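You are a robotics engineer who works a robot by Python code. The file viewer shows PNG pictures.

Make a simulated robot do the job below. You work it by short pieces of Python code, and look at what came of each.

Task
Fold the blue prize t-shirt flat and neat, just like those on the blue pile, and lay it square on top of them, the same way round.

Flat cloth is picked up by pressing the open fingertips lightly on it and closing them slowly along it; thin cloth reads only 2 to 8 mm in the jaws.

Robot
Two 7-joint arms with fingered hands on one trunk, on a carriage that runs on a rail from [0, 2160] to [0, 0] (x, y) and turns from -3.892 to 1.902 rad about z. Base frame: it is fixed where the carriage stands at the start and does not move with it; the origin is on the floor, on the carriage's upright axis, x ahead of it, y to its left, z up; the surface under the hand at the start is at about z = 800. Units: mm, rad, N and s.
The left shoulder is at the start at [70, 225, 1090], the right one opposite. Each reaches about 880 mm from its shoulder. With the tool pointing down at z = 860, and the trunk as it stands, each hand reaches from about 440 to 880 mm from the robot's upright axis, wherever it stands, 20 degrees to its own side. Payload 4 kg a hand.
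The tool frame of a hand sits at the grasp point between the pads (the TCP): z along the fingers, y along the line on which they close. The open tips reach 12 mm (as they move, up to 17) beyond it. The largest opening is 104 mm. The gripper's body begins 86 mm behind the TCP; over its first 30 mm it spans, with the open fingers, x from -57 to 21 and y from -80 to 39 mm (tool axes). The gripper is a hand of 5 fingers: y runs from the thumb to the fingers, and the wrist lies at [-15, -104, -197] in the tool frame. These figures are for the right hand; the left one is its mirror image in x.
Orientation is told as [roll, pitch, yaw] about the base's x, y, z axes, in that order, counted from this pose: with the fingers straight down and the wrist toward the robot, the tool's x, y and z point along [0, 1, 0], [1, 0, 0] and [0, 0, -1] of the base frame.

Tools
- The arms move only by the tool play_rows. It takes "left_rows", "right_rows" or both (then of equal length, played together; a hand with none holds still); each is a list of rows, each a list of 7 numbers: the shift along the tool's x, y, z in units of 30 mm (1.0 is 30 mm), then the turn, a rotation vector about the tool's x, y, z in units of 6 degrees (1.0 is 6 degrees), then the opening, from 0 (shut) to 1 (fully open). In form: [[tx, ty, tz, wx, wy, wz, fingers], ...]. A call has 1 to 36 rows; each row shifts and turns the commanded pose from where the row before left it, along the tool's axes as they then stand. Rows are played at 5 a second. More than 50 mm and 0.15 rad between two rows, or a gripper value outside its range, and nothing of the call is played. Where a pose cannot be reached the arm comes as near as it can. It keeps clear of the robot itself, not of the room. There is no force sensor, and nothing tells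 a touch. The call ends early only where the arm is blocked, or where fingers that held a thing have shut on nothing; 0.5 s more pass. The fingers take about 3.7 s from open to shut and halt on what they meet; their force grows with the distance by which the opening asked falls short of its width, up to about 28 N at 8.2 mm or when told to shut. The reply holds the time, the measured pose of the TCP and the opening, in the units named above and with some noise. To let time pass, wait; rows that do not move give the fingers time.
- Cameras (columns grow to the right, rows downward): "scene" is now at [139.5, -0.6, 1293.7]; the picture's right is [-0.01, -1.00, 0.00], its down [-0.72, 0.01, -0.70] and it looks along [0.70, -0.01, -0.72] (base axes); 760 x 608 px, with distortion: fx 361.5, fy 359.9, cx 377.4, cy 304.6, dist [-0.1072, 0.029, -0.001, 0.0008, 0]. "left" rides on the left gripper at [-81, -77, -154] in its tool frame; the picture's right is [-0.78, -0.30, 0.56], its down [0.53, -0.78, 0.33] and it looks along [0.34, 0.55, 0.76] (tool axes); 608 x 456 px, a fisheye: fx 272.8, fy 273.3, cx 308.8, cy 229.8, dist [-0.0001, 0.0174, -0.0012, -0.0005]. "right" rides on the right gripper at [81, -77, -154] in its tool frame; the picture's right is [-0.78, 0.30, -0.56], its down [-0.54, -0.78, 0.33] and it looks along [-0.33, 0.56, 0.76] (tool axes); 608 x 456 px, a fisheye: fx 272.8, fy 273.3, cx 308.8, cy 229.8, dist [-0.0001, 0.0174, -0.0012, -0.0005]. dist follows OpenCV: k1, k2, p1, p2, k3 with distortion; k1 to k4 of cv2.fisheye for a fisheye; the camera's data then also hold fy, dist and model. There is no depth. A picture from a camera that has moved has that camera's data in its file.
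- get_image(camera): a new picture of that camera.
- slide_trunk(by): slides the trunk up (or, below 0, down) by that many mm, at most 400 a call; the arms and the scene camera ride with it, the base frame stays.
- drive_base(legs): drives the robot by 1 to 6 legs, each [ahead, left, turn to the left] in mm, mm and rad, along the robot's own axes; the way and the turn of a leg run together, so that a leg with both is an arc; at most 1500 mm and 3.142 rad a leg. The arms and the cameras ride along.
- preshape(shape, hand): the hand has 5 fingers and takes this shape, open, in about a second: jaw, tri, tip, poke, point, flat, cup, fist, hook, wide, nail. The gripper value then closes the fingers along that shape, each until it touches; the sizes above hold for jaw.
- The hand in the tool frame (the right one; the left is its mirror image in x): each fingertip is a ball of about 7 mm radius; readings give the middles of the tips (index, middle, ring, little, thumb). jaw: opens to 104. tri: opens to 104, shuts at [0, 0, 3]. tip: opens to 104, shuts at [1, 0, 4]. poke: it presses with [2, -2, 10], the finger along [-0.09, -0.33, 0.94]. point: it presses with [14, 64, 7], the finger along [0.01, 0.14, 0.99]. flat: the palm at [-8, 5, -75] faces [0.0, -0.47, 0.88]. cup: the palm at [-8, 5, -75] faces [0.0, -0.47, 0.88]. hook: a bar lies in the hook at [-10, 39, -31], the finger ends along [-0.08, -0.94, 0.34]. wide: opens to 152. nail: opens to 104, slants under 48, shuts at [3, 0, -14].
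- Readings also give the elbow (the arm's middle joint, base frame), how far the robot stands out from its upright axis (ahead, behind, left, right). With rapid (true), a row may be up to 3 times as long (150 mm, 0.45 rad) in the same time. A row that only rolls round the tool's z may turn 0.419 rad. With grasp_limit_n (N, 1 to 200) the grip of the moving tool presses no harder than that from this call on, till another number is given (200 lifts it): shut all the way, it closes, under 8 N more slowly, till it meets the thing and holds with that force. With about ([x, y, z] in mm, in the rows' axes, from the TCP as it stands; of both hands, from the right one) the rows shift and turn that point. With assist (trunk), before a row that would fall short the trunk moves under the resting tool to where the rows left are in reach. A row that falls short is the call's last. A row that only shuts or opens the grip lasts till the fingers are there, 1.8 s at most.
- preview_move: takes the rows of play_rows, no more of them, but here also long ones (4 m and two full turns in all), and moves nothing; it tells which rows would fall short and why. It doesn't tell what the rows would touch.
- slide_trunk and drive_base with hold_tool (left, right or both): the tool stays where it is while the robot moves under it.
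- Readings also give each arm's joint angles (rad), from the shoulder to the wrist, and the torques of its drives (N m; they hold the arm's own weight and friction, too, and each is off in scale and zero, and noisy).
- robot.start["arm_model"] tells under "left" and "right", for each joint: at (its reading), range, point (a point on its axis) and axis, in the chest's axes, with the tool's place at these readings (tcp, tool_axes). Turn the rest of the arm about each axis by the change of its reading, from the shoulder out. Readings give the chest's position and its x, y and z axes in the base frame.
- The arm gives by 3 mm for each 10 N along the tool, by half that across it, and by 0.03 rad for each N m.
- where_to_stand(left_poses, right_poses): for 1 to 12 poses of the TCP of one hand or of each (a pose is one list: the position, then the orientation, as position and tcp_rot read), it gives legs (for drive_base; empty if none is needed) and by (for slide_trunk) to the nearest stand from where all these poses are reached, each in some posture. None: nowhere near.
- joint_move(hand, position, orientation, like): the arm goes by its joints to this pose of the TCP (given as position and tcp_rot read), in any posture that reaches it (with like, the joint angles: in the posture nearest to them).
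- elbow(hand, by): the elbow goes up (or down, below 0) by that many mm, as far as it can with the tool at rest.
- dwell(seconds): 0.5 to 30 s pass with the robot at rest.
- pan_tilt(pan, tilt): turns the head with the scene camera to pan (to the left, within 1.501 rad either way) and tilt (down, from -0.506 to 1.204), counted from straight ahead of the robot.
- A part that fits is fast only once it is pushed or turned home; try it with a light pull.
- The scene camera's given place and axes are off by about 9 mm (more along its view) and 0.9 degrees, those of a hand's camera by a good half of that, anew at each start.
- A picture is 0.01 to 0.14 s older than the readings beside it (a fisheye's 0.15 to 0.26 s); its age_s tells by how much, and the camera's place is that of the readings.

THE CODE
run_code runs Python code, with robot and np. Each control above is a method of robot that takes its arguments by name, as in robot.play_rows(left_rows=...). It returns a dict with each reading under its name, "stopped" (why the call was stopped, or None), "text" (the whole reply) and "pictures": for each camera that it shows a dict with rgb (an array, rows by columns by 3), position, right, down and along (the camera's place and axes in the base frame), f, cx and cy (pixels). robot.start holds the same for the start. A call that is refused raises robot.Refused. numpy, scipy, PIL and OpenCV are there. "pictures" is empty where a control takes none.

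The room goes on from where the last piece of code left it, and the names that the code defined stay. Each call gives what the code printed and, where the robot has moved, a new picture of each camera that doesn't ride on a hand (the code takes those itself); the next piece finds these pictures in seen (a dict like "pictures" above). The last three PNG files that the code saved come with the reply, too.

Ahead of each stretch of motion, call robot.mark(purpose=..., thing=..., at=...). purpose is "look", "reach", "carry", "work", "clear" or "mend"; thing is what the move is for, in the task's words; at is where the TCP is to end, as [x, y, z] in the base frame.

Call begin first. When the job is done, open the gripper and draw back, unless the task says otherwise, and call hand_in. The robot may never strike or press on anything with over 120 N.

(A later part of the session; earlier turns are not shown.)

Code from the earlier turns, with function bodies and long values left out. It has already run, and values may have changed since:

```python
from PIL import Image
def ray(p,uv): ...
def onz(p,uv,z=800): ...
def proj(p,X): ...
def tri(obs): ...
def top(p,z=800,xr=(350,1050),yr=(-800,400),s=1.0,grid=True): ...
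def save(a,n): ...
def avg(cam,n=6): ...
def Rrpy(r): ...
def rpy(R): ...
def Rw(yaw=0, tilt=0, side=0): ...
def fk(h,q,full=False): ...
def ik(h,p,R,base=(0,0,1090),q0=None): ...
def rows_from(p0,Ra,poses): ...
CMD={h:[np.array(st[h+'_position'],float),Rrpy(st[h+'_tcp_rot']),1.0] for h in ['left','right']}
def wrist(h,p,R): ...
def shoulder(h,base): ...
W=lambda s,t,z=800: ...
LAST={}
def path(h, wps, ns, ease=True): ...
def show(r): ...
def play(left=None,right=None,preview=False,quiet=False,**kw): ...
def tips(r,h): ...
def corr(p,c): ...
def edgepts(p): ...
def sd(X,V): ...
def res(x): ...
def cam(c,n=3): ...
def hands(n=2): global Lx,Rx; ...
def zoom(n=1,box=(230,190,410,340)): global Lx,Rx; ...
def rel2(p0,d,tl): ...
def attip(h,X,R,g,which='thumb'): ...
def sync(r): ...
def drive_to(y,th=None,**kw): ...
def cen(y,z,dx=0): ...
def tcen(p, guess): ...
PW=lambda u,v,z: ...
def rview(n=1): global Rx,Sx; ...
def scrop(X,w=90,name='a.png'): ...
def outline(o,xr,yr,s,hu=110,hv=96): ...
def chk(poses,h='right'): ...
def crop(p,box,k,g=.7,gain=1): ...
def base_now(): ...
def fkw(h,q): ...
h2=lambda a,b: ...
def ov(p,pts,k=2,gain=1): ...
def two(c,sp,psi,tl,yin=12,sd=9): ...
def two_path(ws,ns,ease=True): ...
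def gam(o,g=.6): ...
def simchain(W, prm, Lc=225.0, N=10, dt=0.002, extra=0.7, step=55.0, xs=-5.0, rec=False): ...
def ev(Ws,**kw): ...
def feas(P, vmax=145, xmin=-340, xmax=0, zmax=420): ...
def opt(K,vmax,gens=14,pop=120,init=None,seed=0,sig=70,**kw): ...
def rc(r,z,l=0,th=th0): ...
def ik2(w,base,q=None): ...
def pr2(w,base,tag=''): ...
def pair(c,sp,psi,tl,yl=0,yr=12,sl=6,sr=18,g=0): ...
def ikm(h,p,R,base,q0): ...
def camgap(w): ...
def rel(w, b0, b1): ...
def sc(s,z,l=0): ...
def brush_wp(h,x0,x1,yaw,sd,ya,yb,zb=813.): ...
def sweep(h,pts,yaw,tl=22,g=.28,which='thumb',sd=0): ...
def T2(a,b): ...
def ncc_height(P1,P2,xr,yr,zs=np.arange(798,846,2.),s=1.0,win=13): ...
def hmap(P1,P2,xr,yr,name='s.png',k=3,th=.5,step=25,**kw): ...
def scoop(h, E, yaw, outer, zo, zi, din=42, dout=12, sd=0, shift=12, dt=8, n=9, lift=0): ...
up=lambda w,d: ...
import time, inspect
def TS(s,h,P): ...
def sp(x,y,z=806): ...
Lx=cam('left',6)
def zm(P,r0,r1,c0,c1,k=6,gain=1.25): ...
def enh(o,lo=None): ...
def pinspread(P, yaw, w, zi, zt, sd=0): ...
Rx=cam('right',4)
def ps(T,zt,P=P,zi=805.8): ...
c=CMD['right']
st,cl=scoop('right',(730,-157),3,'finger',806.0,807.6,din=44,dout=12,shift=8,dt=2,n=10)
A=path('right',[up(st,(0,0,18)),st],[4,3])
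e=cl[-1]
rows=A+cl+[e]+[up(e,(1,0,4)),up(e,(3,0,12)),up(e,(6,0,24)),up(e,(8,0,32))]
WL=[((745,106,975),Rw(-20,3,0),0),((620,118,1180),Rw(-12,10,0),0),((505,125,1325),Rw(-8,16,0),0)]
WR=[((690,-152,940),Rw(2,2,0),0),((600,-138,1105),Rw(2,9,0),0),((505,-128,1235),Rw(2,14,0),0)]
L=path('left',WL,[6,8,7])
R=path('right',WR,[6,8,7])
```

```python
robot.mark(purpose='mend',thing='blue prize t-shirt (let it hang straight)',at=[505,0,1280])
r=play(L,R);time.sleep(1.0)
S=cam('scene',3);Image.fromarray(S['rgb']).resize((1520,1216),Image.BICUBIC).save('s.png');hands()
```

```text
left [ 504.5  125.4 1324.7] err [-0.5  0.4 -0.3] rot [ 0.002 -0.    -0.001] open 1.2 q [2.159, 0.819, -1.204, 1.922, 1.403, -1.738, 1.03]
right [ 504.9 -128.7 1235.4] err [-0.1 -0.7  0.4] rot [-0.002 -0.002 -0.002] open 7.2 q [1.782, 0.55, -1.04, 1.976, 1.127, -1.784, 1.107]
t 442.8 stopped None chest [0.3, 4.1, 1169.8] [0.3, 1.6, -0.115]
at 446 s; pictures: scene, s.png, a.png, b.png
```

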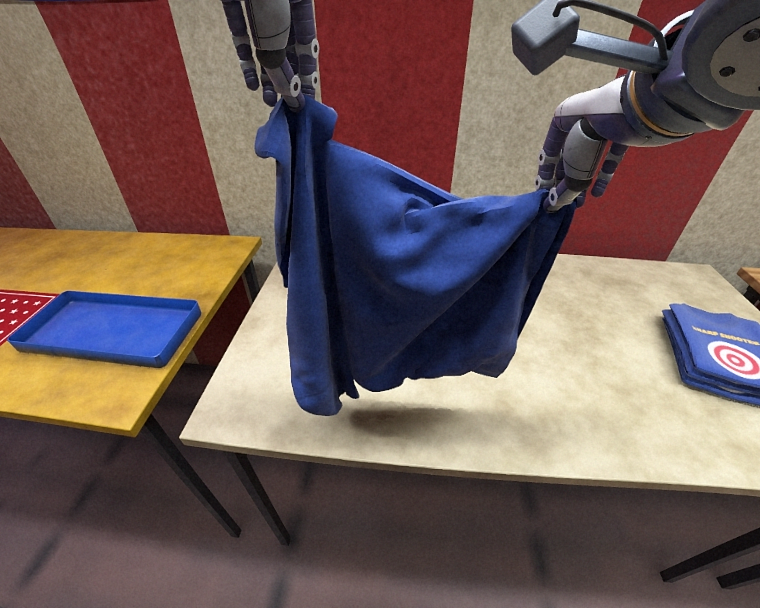

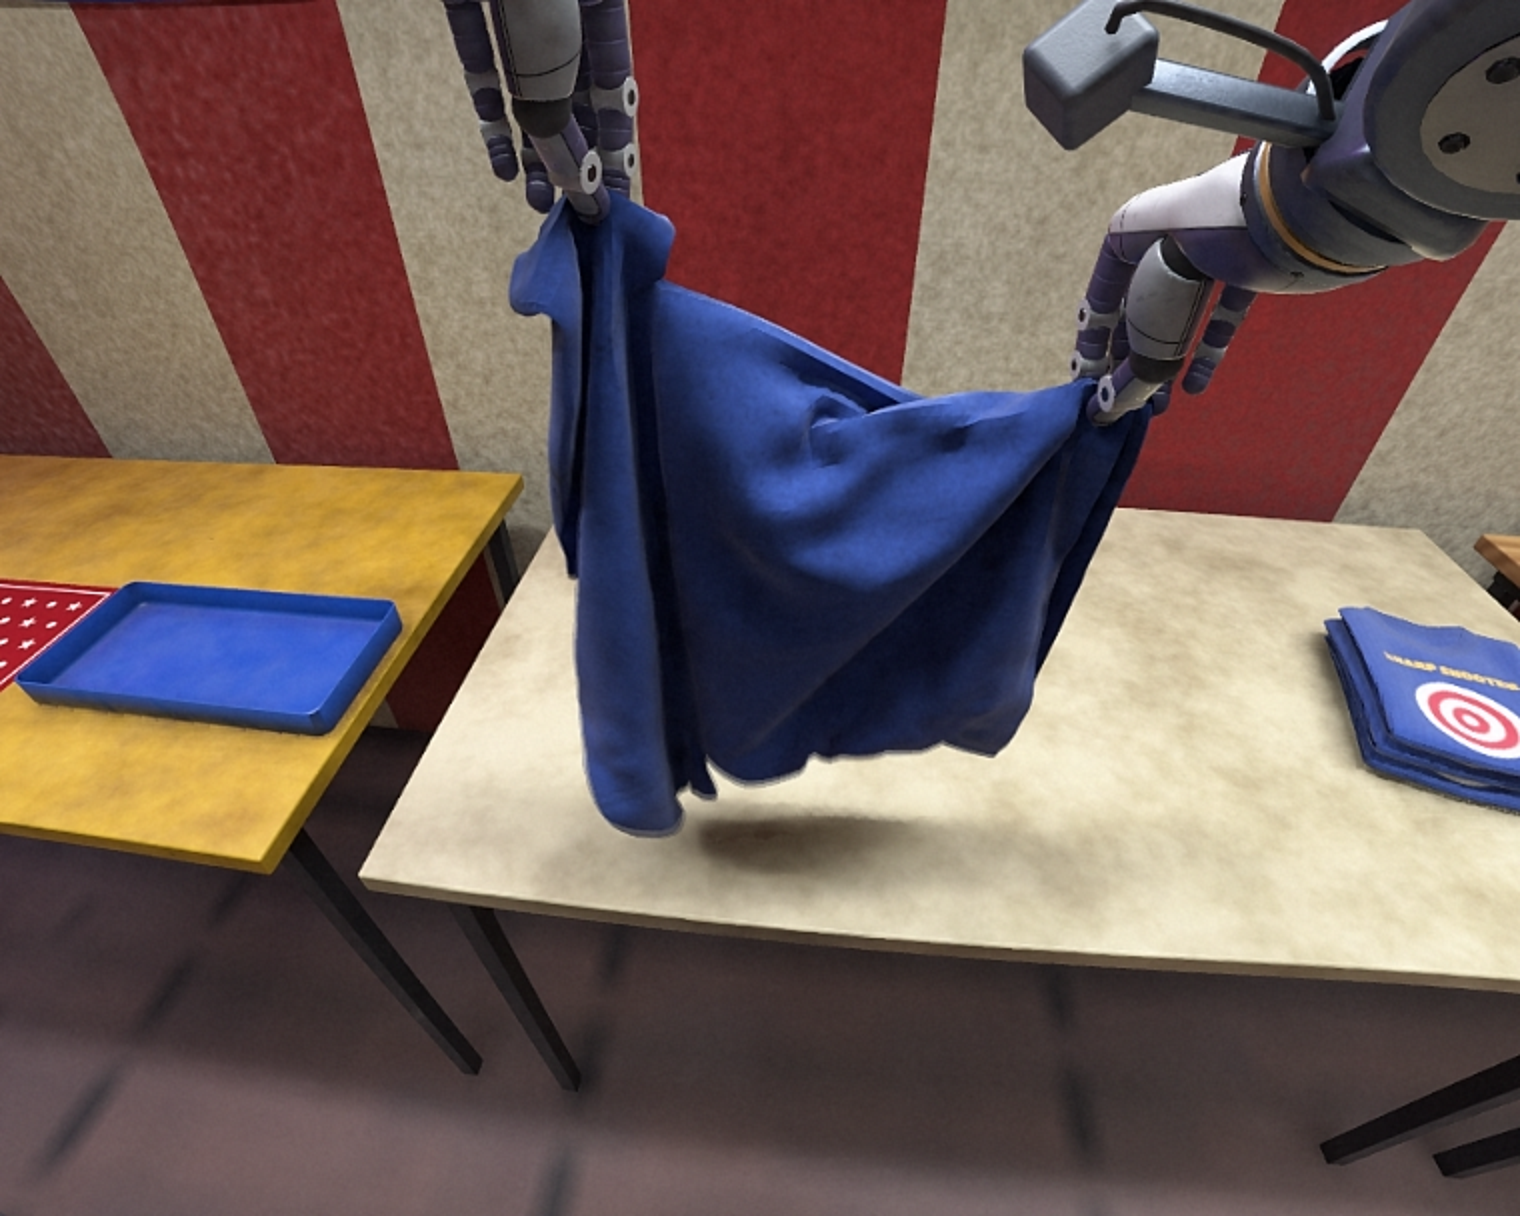

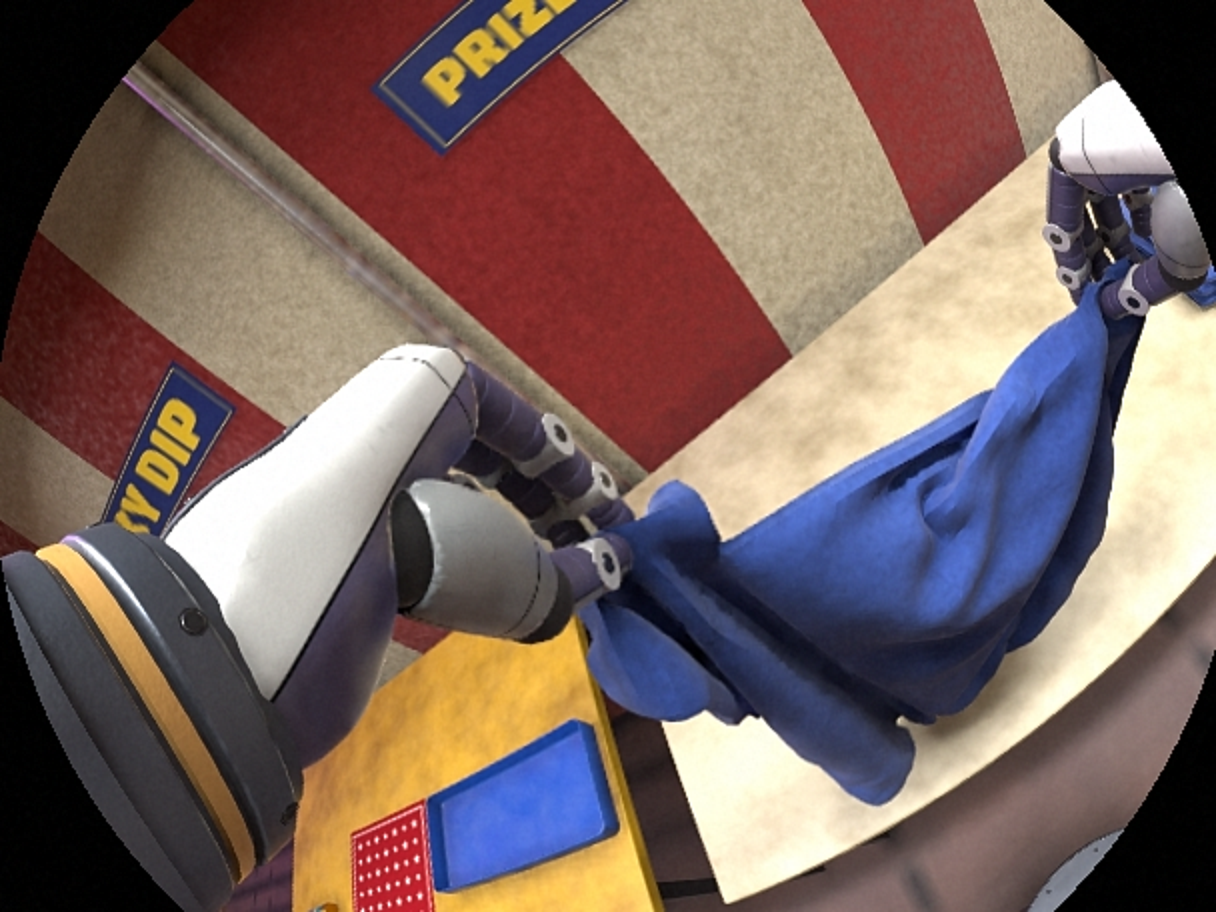

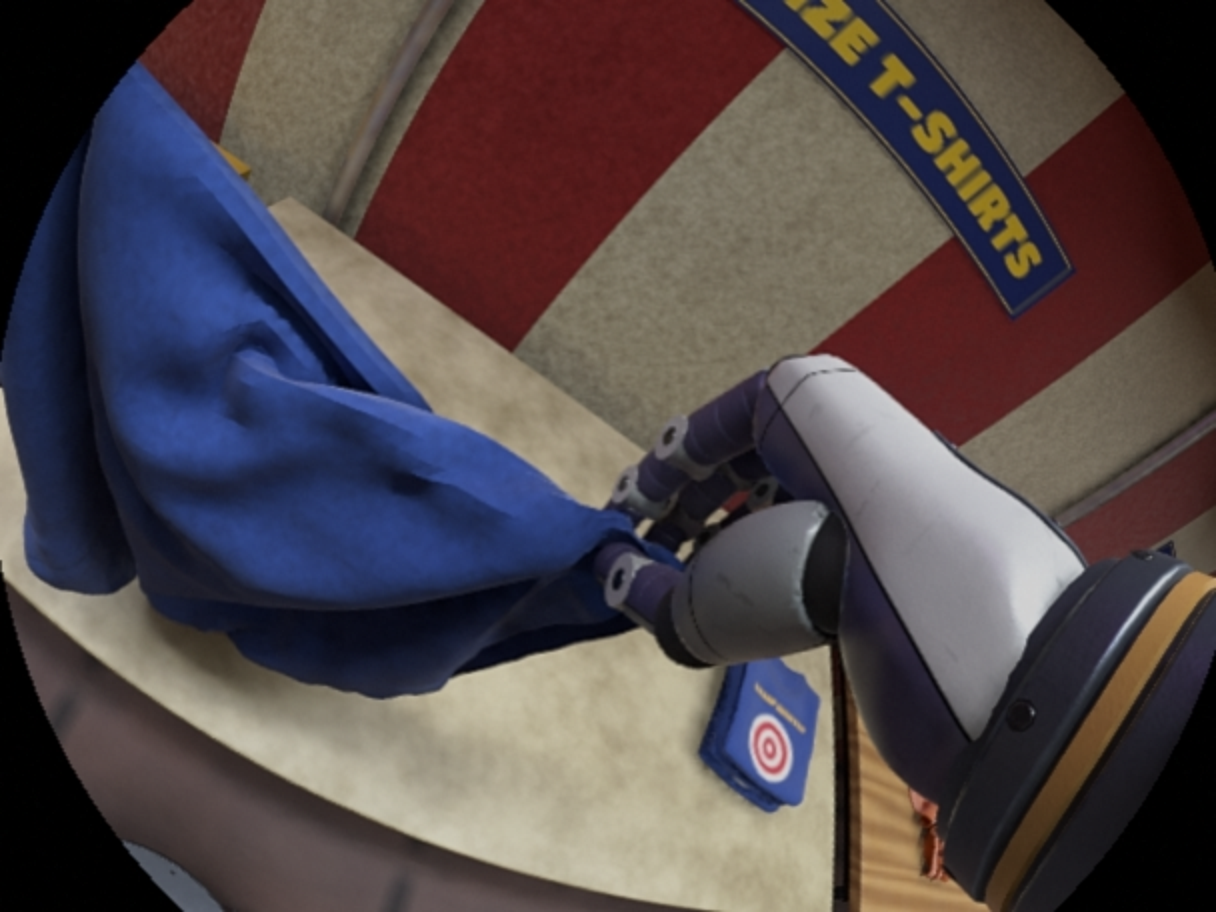

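```python
S=cam('scene',6);Lx=cam('left',6);Rx=cam('right',6)
save(zm(S,110,300,300,570,5,1.6),'s.png');save(zm(Lx,130,360,340,580,5,1.2),'a.png');save(zm(Rx,60,320,40,330,4,1.5),'b.png')
```

```text
at 447 s; pictures: s.png, a.png, b.png
```

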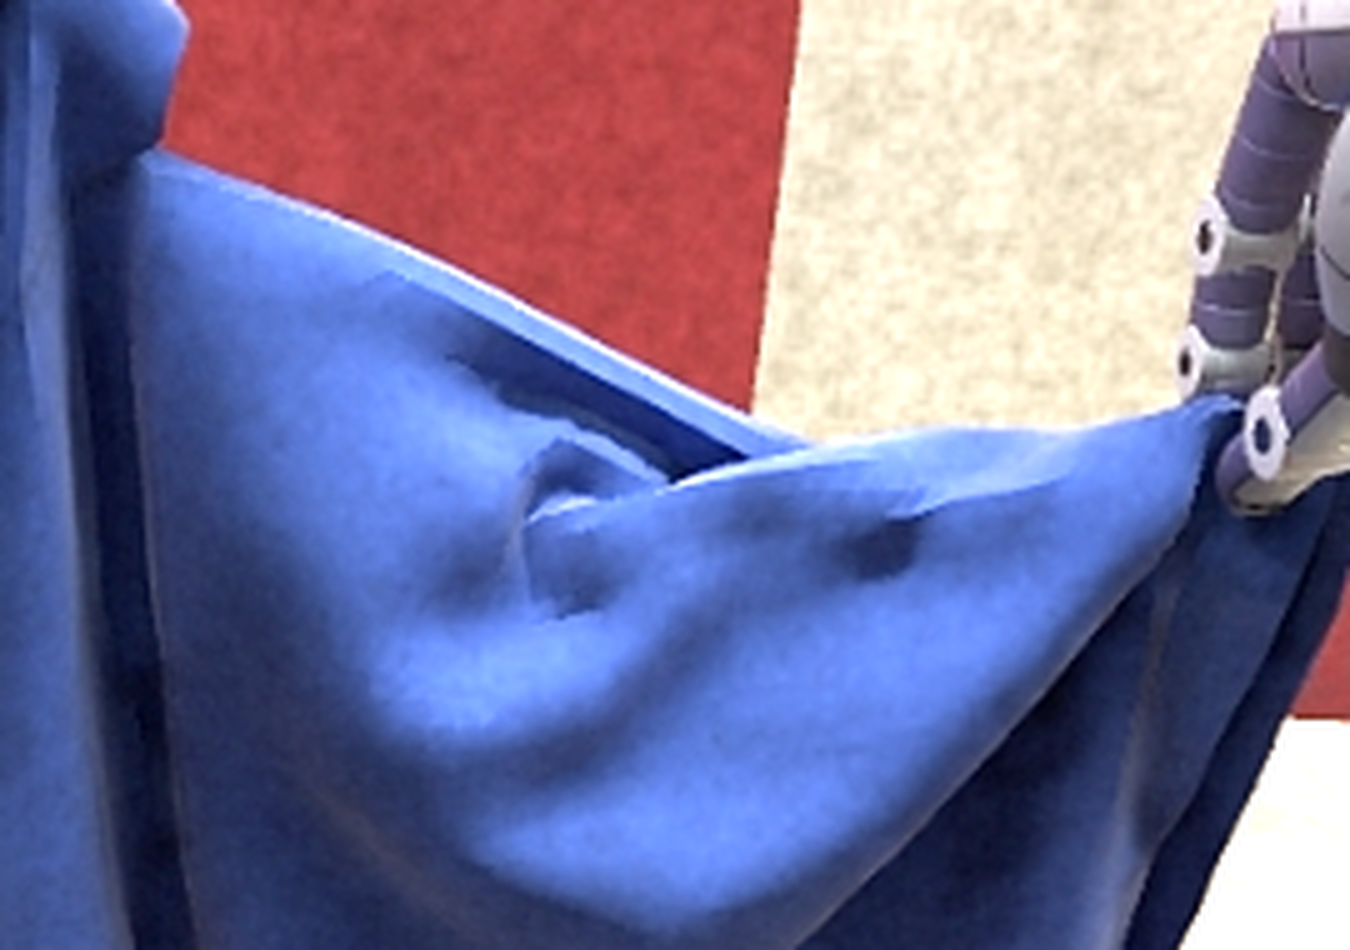

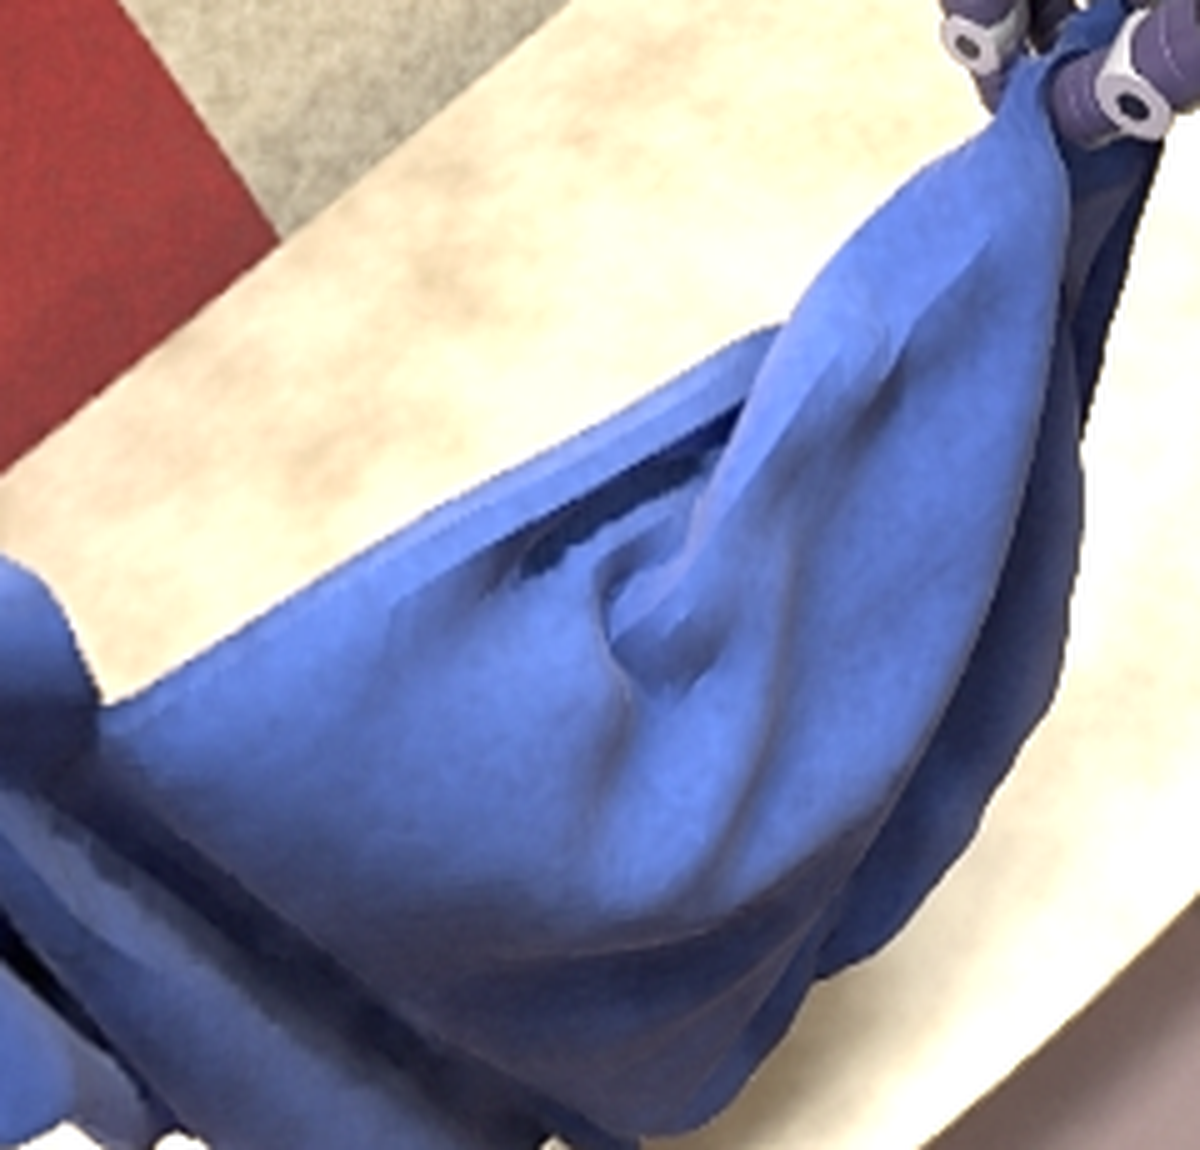

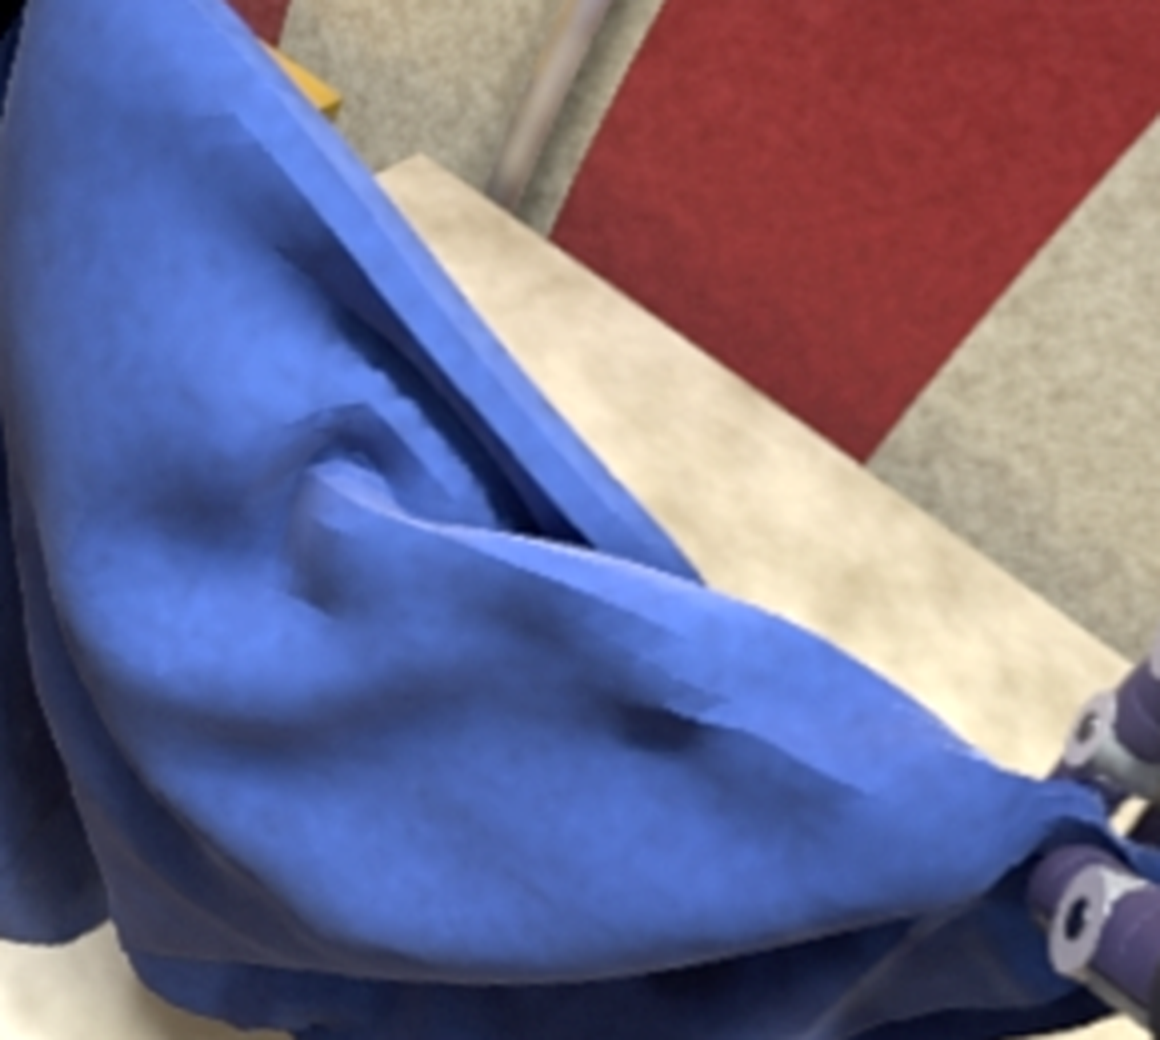

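```python
print(LAST['r']['left_joint torques'],LAST['r']['right_joint torques'])
robot.mark(purpose='mend',thing='tuck in the side seam of the blue prize t-shirt',at=[505,-150,1222])
R=path('right',[((505,-150,1222),Rw(2,14,8),0)],[7]);print(chk(R))
r=play(right=R);print(r['left_joint torques'],r['right_joint torques'],np.linalg.norm(np.subtract(r['left_position'],r['right_position'])));time.sleep(.5)
S=cam('scene',3);save(zm(S,70,440,230,620,3,1.5),'s.png')
```

```text
[11.67, -4.69, 5.53, -4.22, -0.98, 0.54, -0.13] [16.63, 0.23, 6.9, -1.23, -0.63, 0.25, -0.1]
every row is in reach
left [ 504.5  125.5 1324.5] err [-0.5  0.5 -0.5] rot [ 0.     0.    -0.001] open 1.2 q [2.159, 0.819, -1.206, 1.92, 1.403, -1.737, 1.03]
right [ 504.7 -150.5 1222.1] err [-0.3 -0.5  0.1] rot [ 0.     0.001 -0.002] open 7.2 q [1.672, 0.675, -0.955, 2.032, 1.168, -1.665, 1.1]
t 448.9 stopped None chest [-0.0, 4.2, 1169.8] [0.3, 1.6, -0.115]
[12.35, -4.82, 5.95, -3.8, -1.03, 0.52, -0.01] [15.59, 1.04, 6.64, -1.86, -0.61, 0.51, -0.02] 294.38376313920577
at 450 s; pictures: scene, s.png
```

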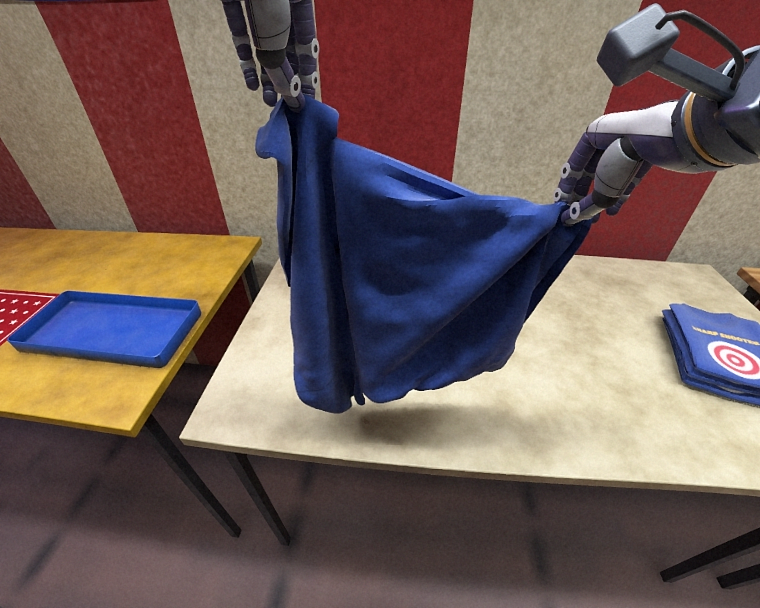

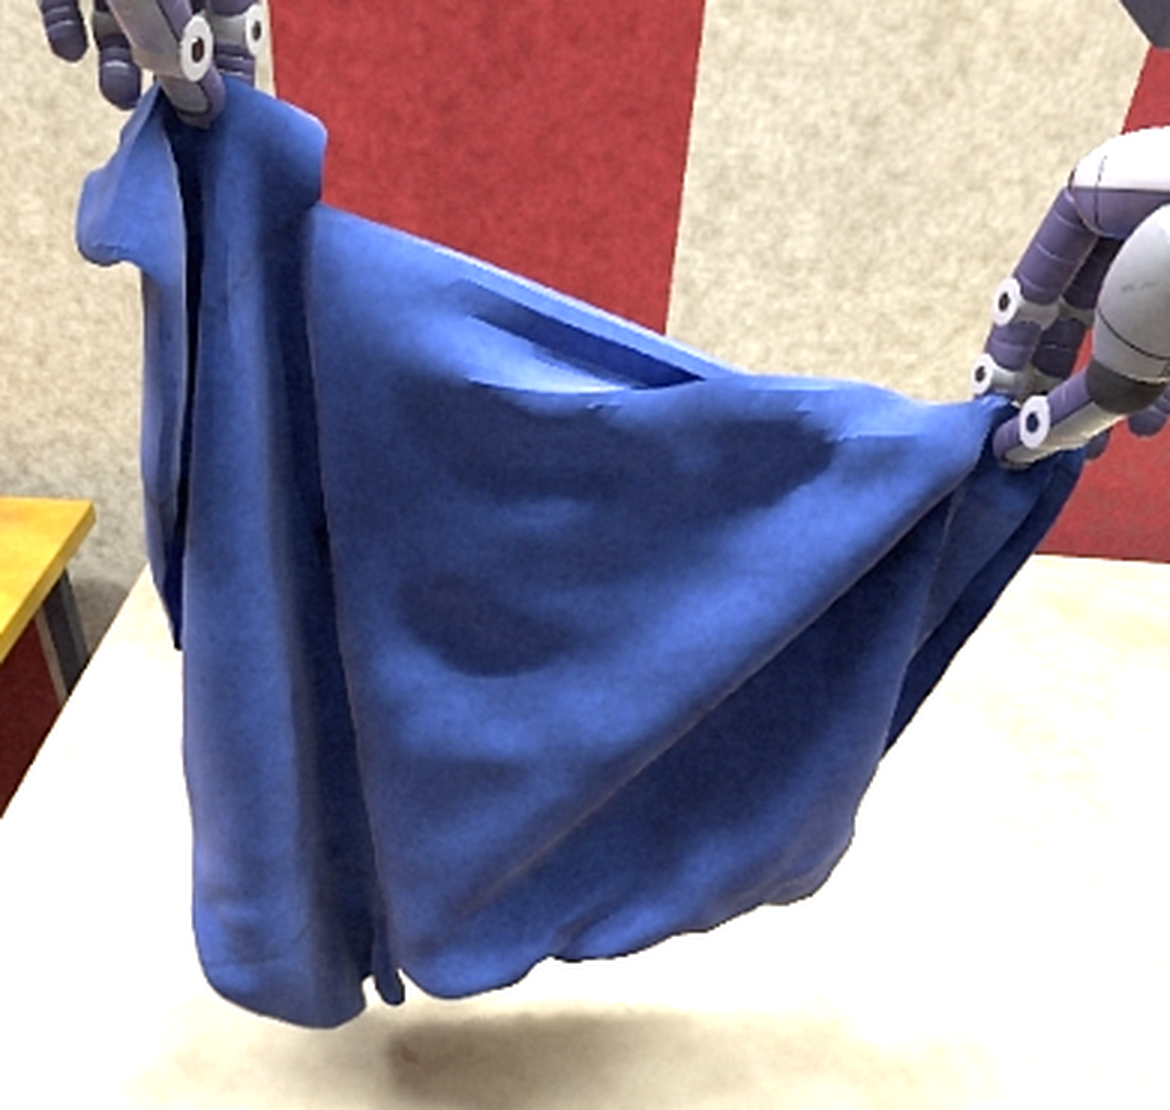

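```python
WL=[((490,125,1280),Rw(-8,14,0),0),((530,55,1180),Rw(-10,12,0),0),((605,-25,1070),Rw(-14,10,0),0),((715,-50,950),Rw(-18,10,0),0),((815,-50,848),Rw(-20,12,0),0)]
WR=[((495,-150,1195),Rw(2,13,6),0),((535,-220,1100),Rw(0,11,4),0),((605,-298,995),Rw(-2,8,2),0),((695,-320,900),Rw(-2,6,0),0),((765,-322,840),Rw(-2,5,0),0)]
ns=[4,8,8,7,7]
L=path('left',WL,ns);R=path('right',WR,ns)
print([round(np.linalg.norm(a[0]-b[0])) for a,b in zip(L,R)],min(camgap(w) for w in zip(L,R)))
r=play(L,R,preview=True)
if 'every row' in r['text']:
    robot.mark(purpose='mend',thing='blue prize t-shirt (lay it out print down)',at=[815,-50,848])
    r=play(L[:20],R[:20]);time.sleep(.5)
    S=cam('scene',3);save(zm(S,170,500,250,640,3,1.3),'s.png');hands()
```

```text
[293, 291, 290, 289, 287, 287, 287, 286, 287, 287, 287, 287, 286, 286, 286, 286, 285, 285, 284, 283, 282, 280, 279, 277, 276, 276, 275, 275, 275, 275, 276, 276, 276, 277] 146.51972057598275
left_rows 34 max mm 26.1 max rad 0.01
right_rows 34 max mm 21.2 max rad 0.01
every row is in reach
left [ 606.6  -25.5 1067.1] err [-0.1  0.2 -0.8] rot [-0.002 -0.001  0.001] open 1.2 q [1.702, 0.522, -1.511, 1.827, 0.944, -1.356, 1.239]
right [ 606.3 -299.4  993.7] err [-0.2 -0.8  0.6] rot [ 0.003  0.003 -0.002] open 7.2 q [1.264, 0.915, -1.152, 1.803, 0.906, -1.187, 0.813]
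t 454.2 stopped None chest [0.2, 4.0, 1170.0] [0.3, 1.6, -0.115]
at 456 s; pictures: scene, s.png, a.png, b.png
```

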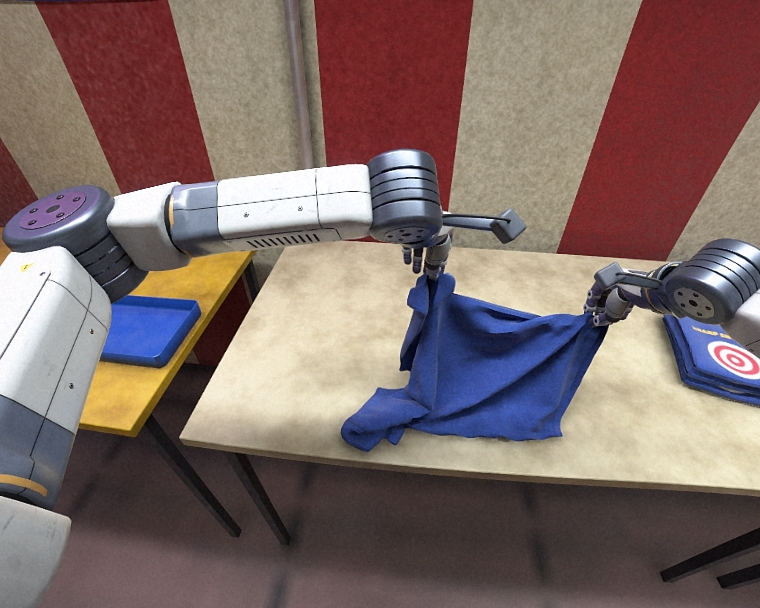

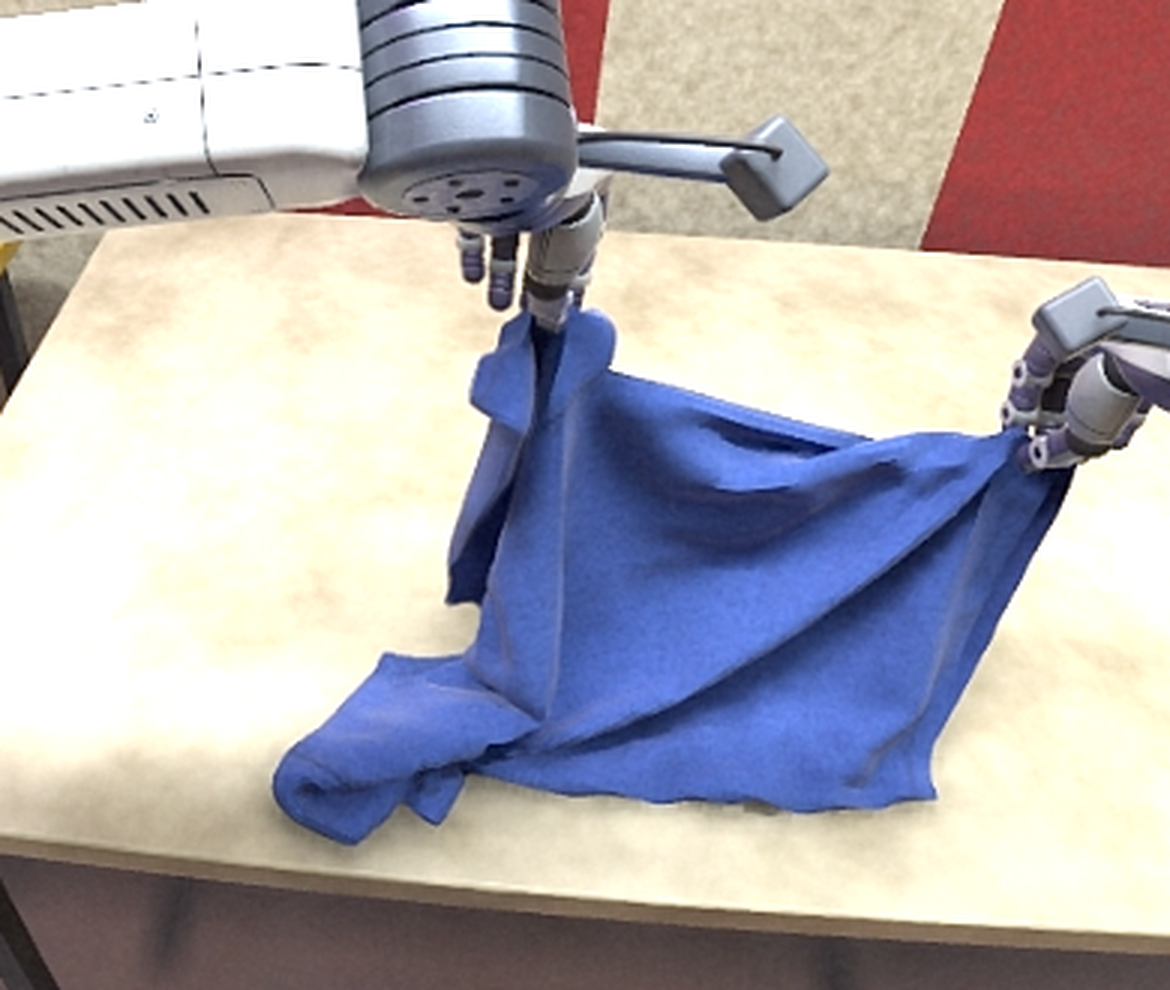

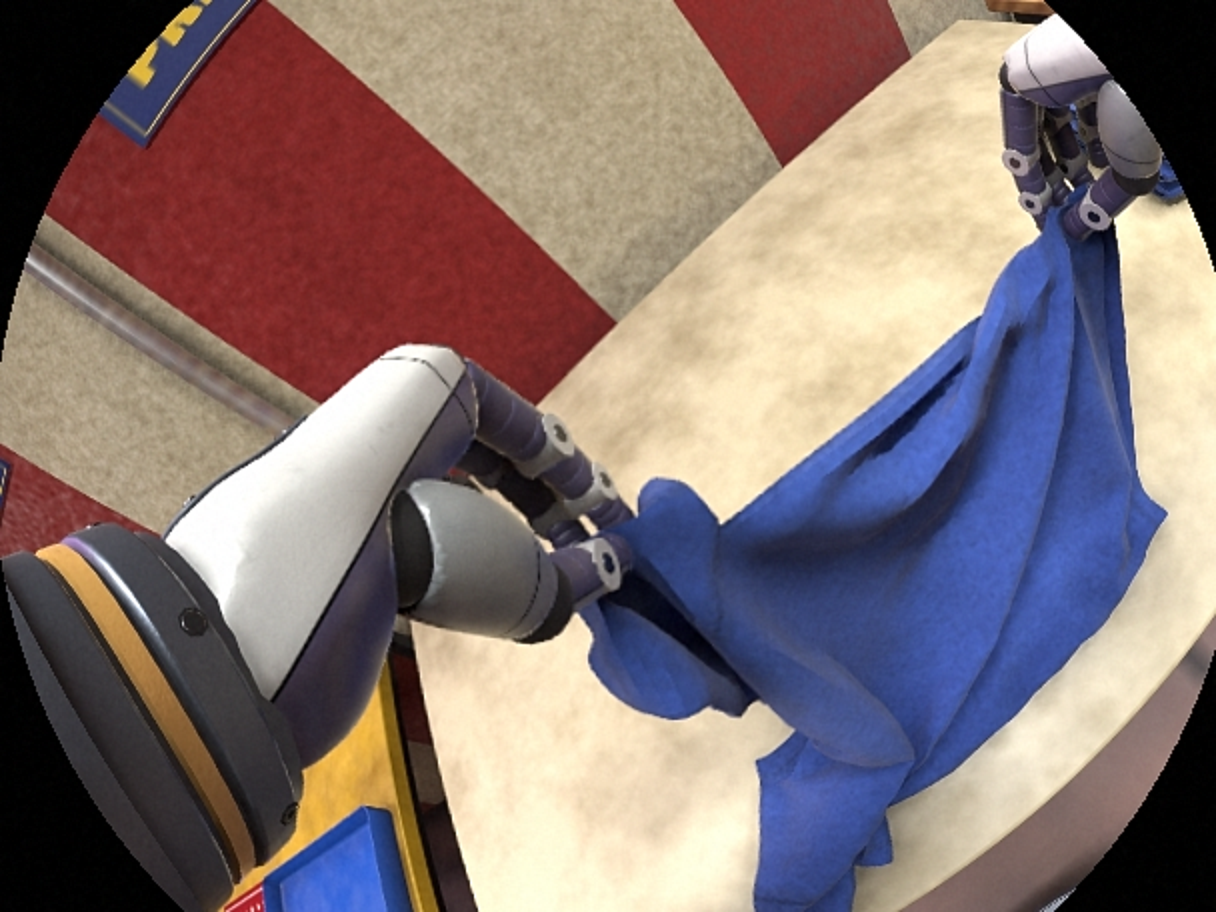

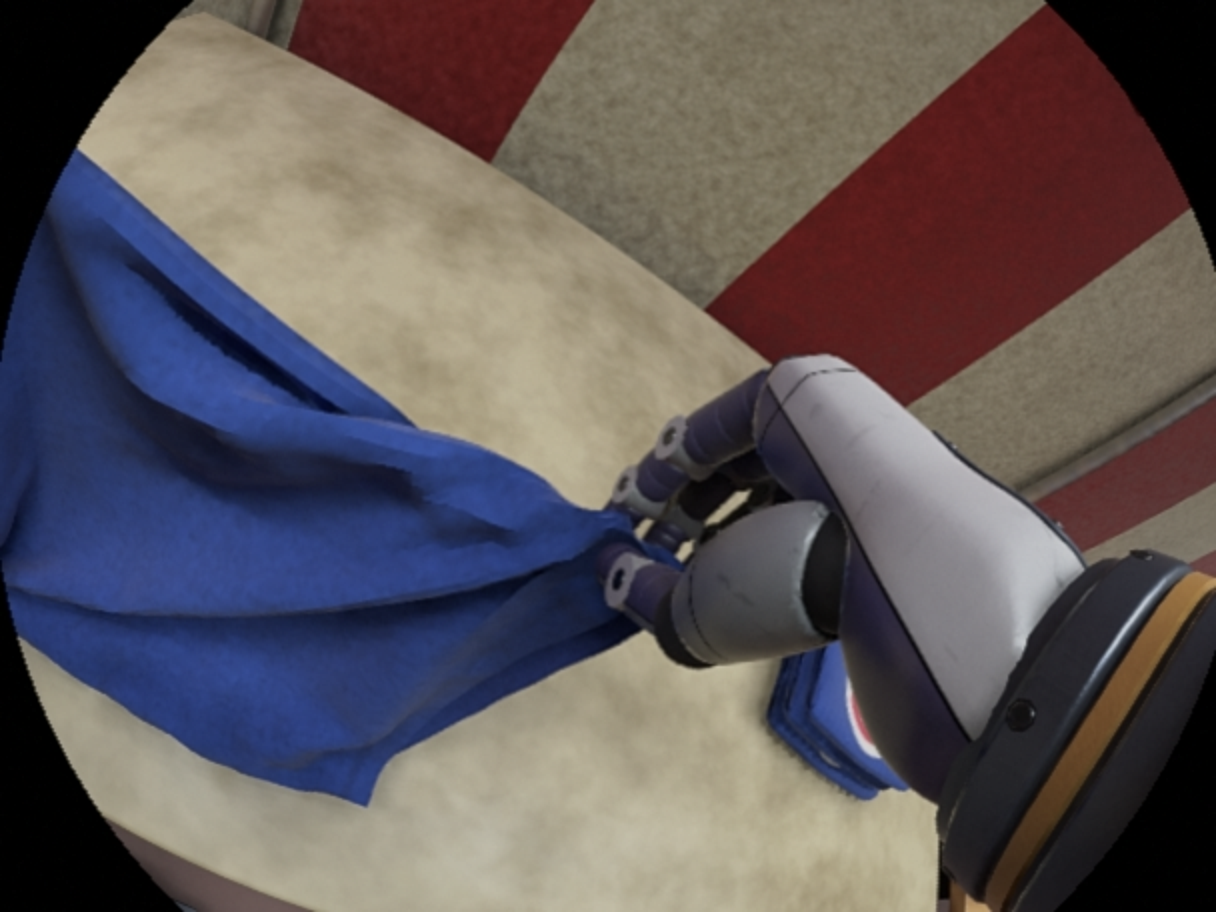

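```python
WL=[((635,-80,1025),Rw(-17,10,0),0),((720,-100,935),Rw(-22,11,0),0),((803,-95,845),Rw(-25,14,0),0)]
WR=[((630,-353,960),Rw(-3,7,1),0),((700,-372,890),Rw(-3,6,0),0),((755,-368,840),Rw(-3,5,0),0)]
ns=[5,7,7]
L=path('left',WL,ns);R=path('right',WR,ns)
print([round(np.linalg.norm(a[0]-b[0])) for a,b in zip(L,R)],min(camgap(w) for w in zip(L,R)))
r=play(L,R,preview=True)
if 'every row' in r['text']:
    r=play(L,R);time.sleep(.5)
    S=cam('scene',3);save(top(S,806,(400,880),(-450,200),2.2),'s.png');hands()
```

```text
[283, 282, 282, 282, 281, 280, 280, 279, 278, 278, 277, 276, 276, 276, 275, 276, 276, 277, 277] 155.9490779943917
left_rows 19 max mm 21.2 max rad 0.014
right_rows 19 max mm 17.3 max rad 0.007
every row is in reach
left [803.2 -95.5 845.5] err [ 0.2 -0.5  0.5] rot [-0.002 -0.005  0.007] open 1.2 q [1.318, 0.009, -1.59, 0.567, 1.023, -0.508, 0.545]
right [ 754.6 -368.2  840.1] err [-0.4 -0.2  0.1] rot [-0.002  0.003 -0.002] open 7.0 q [1.208, 0.489, -1.213, 0.787, 1.026, -0.761, 0.288]
t 460.5 stopped None chest [0.0, 4.1, 1169.6] [0.3, 1.6, -0.115]
at 461 s; pictures: scene, s.png, a.png, b.png
```

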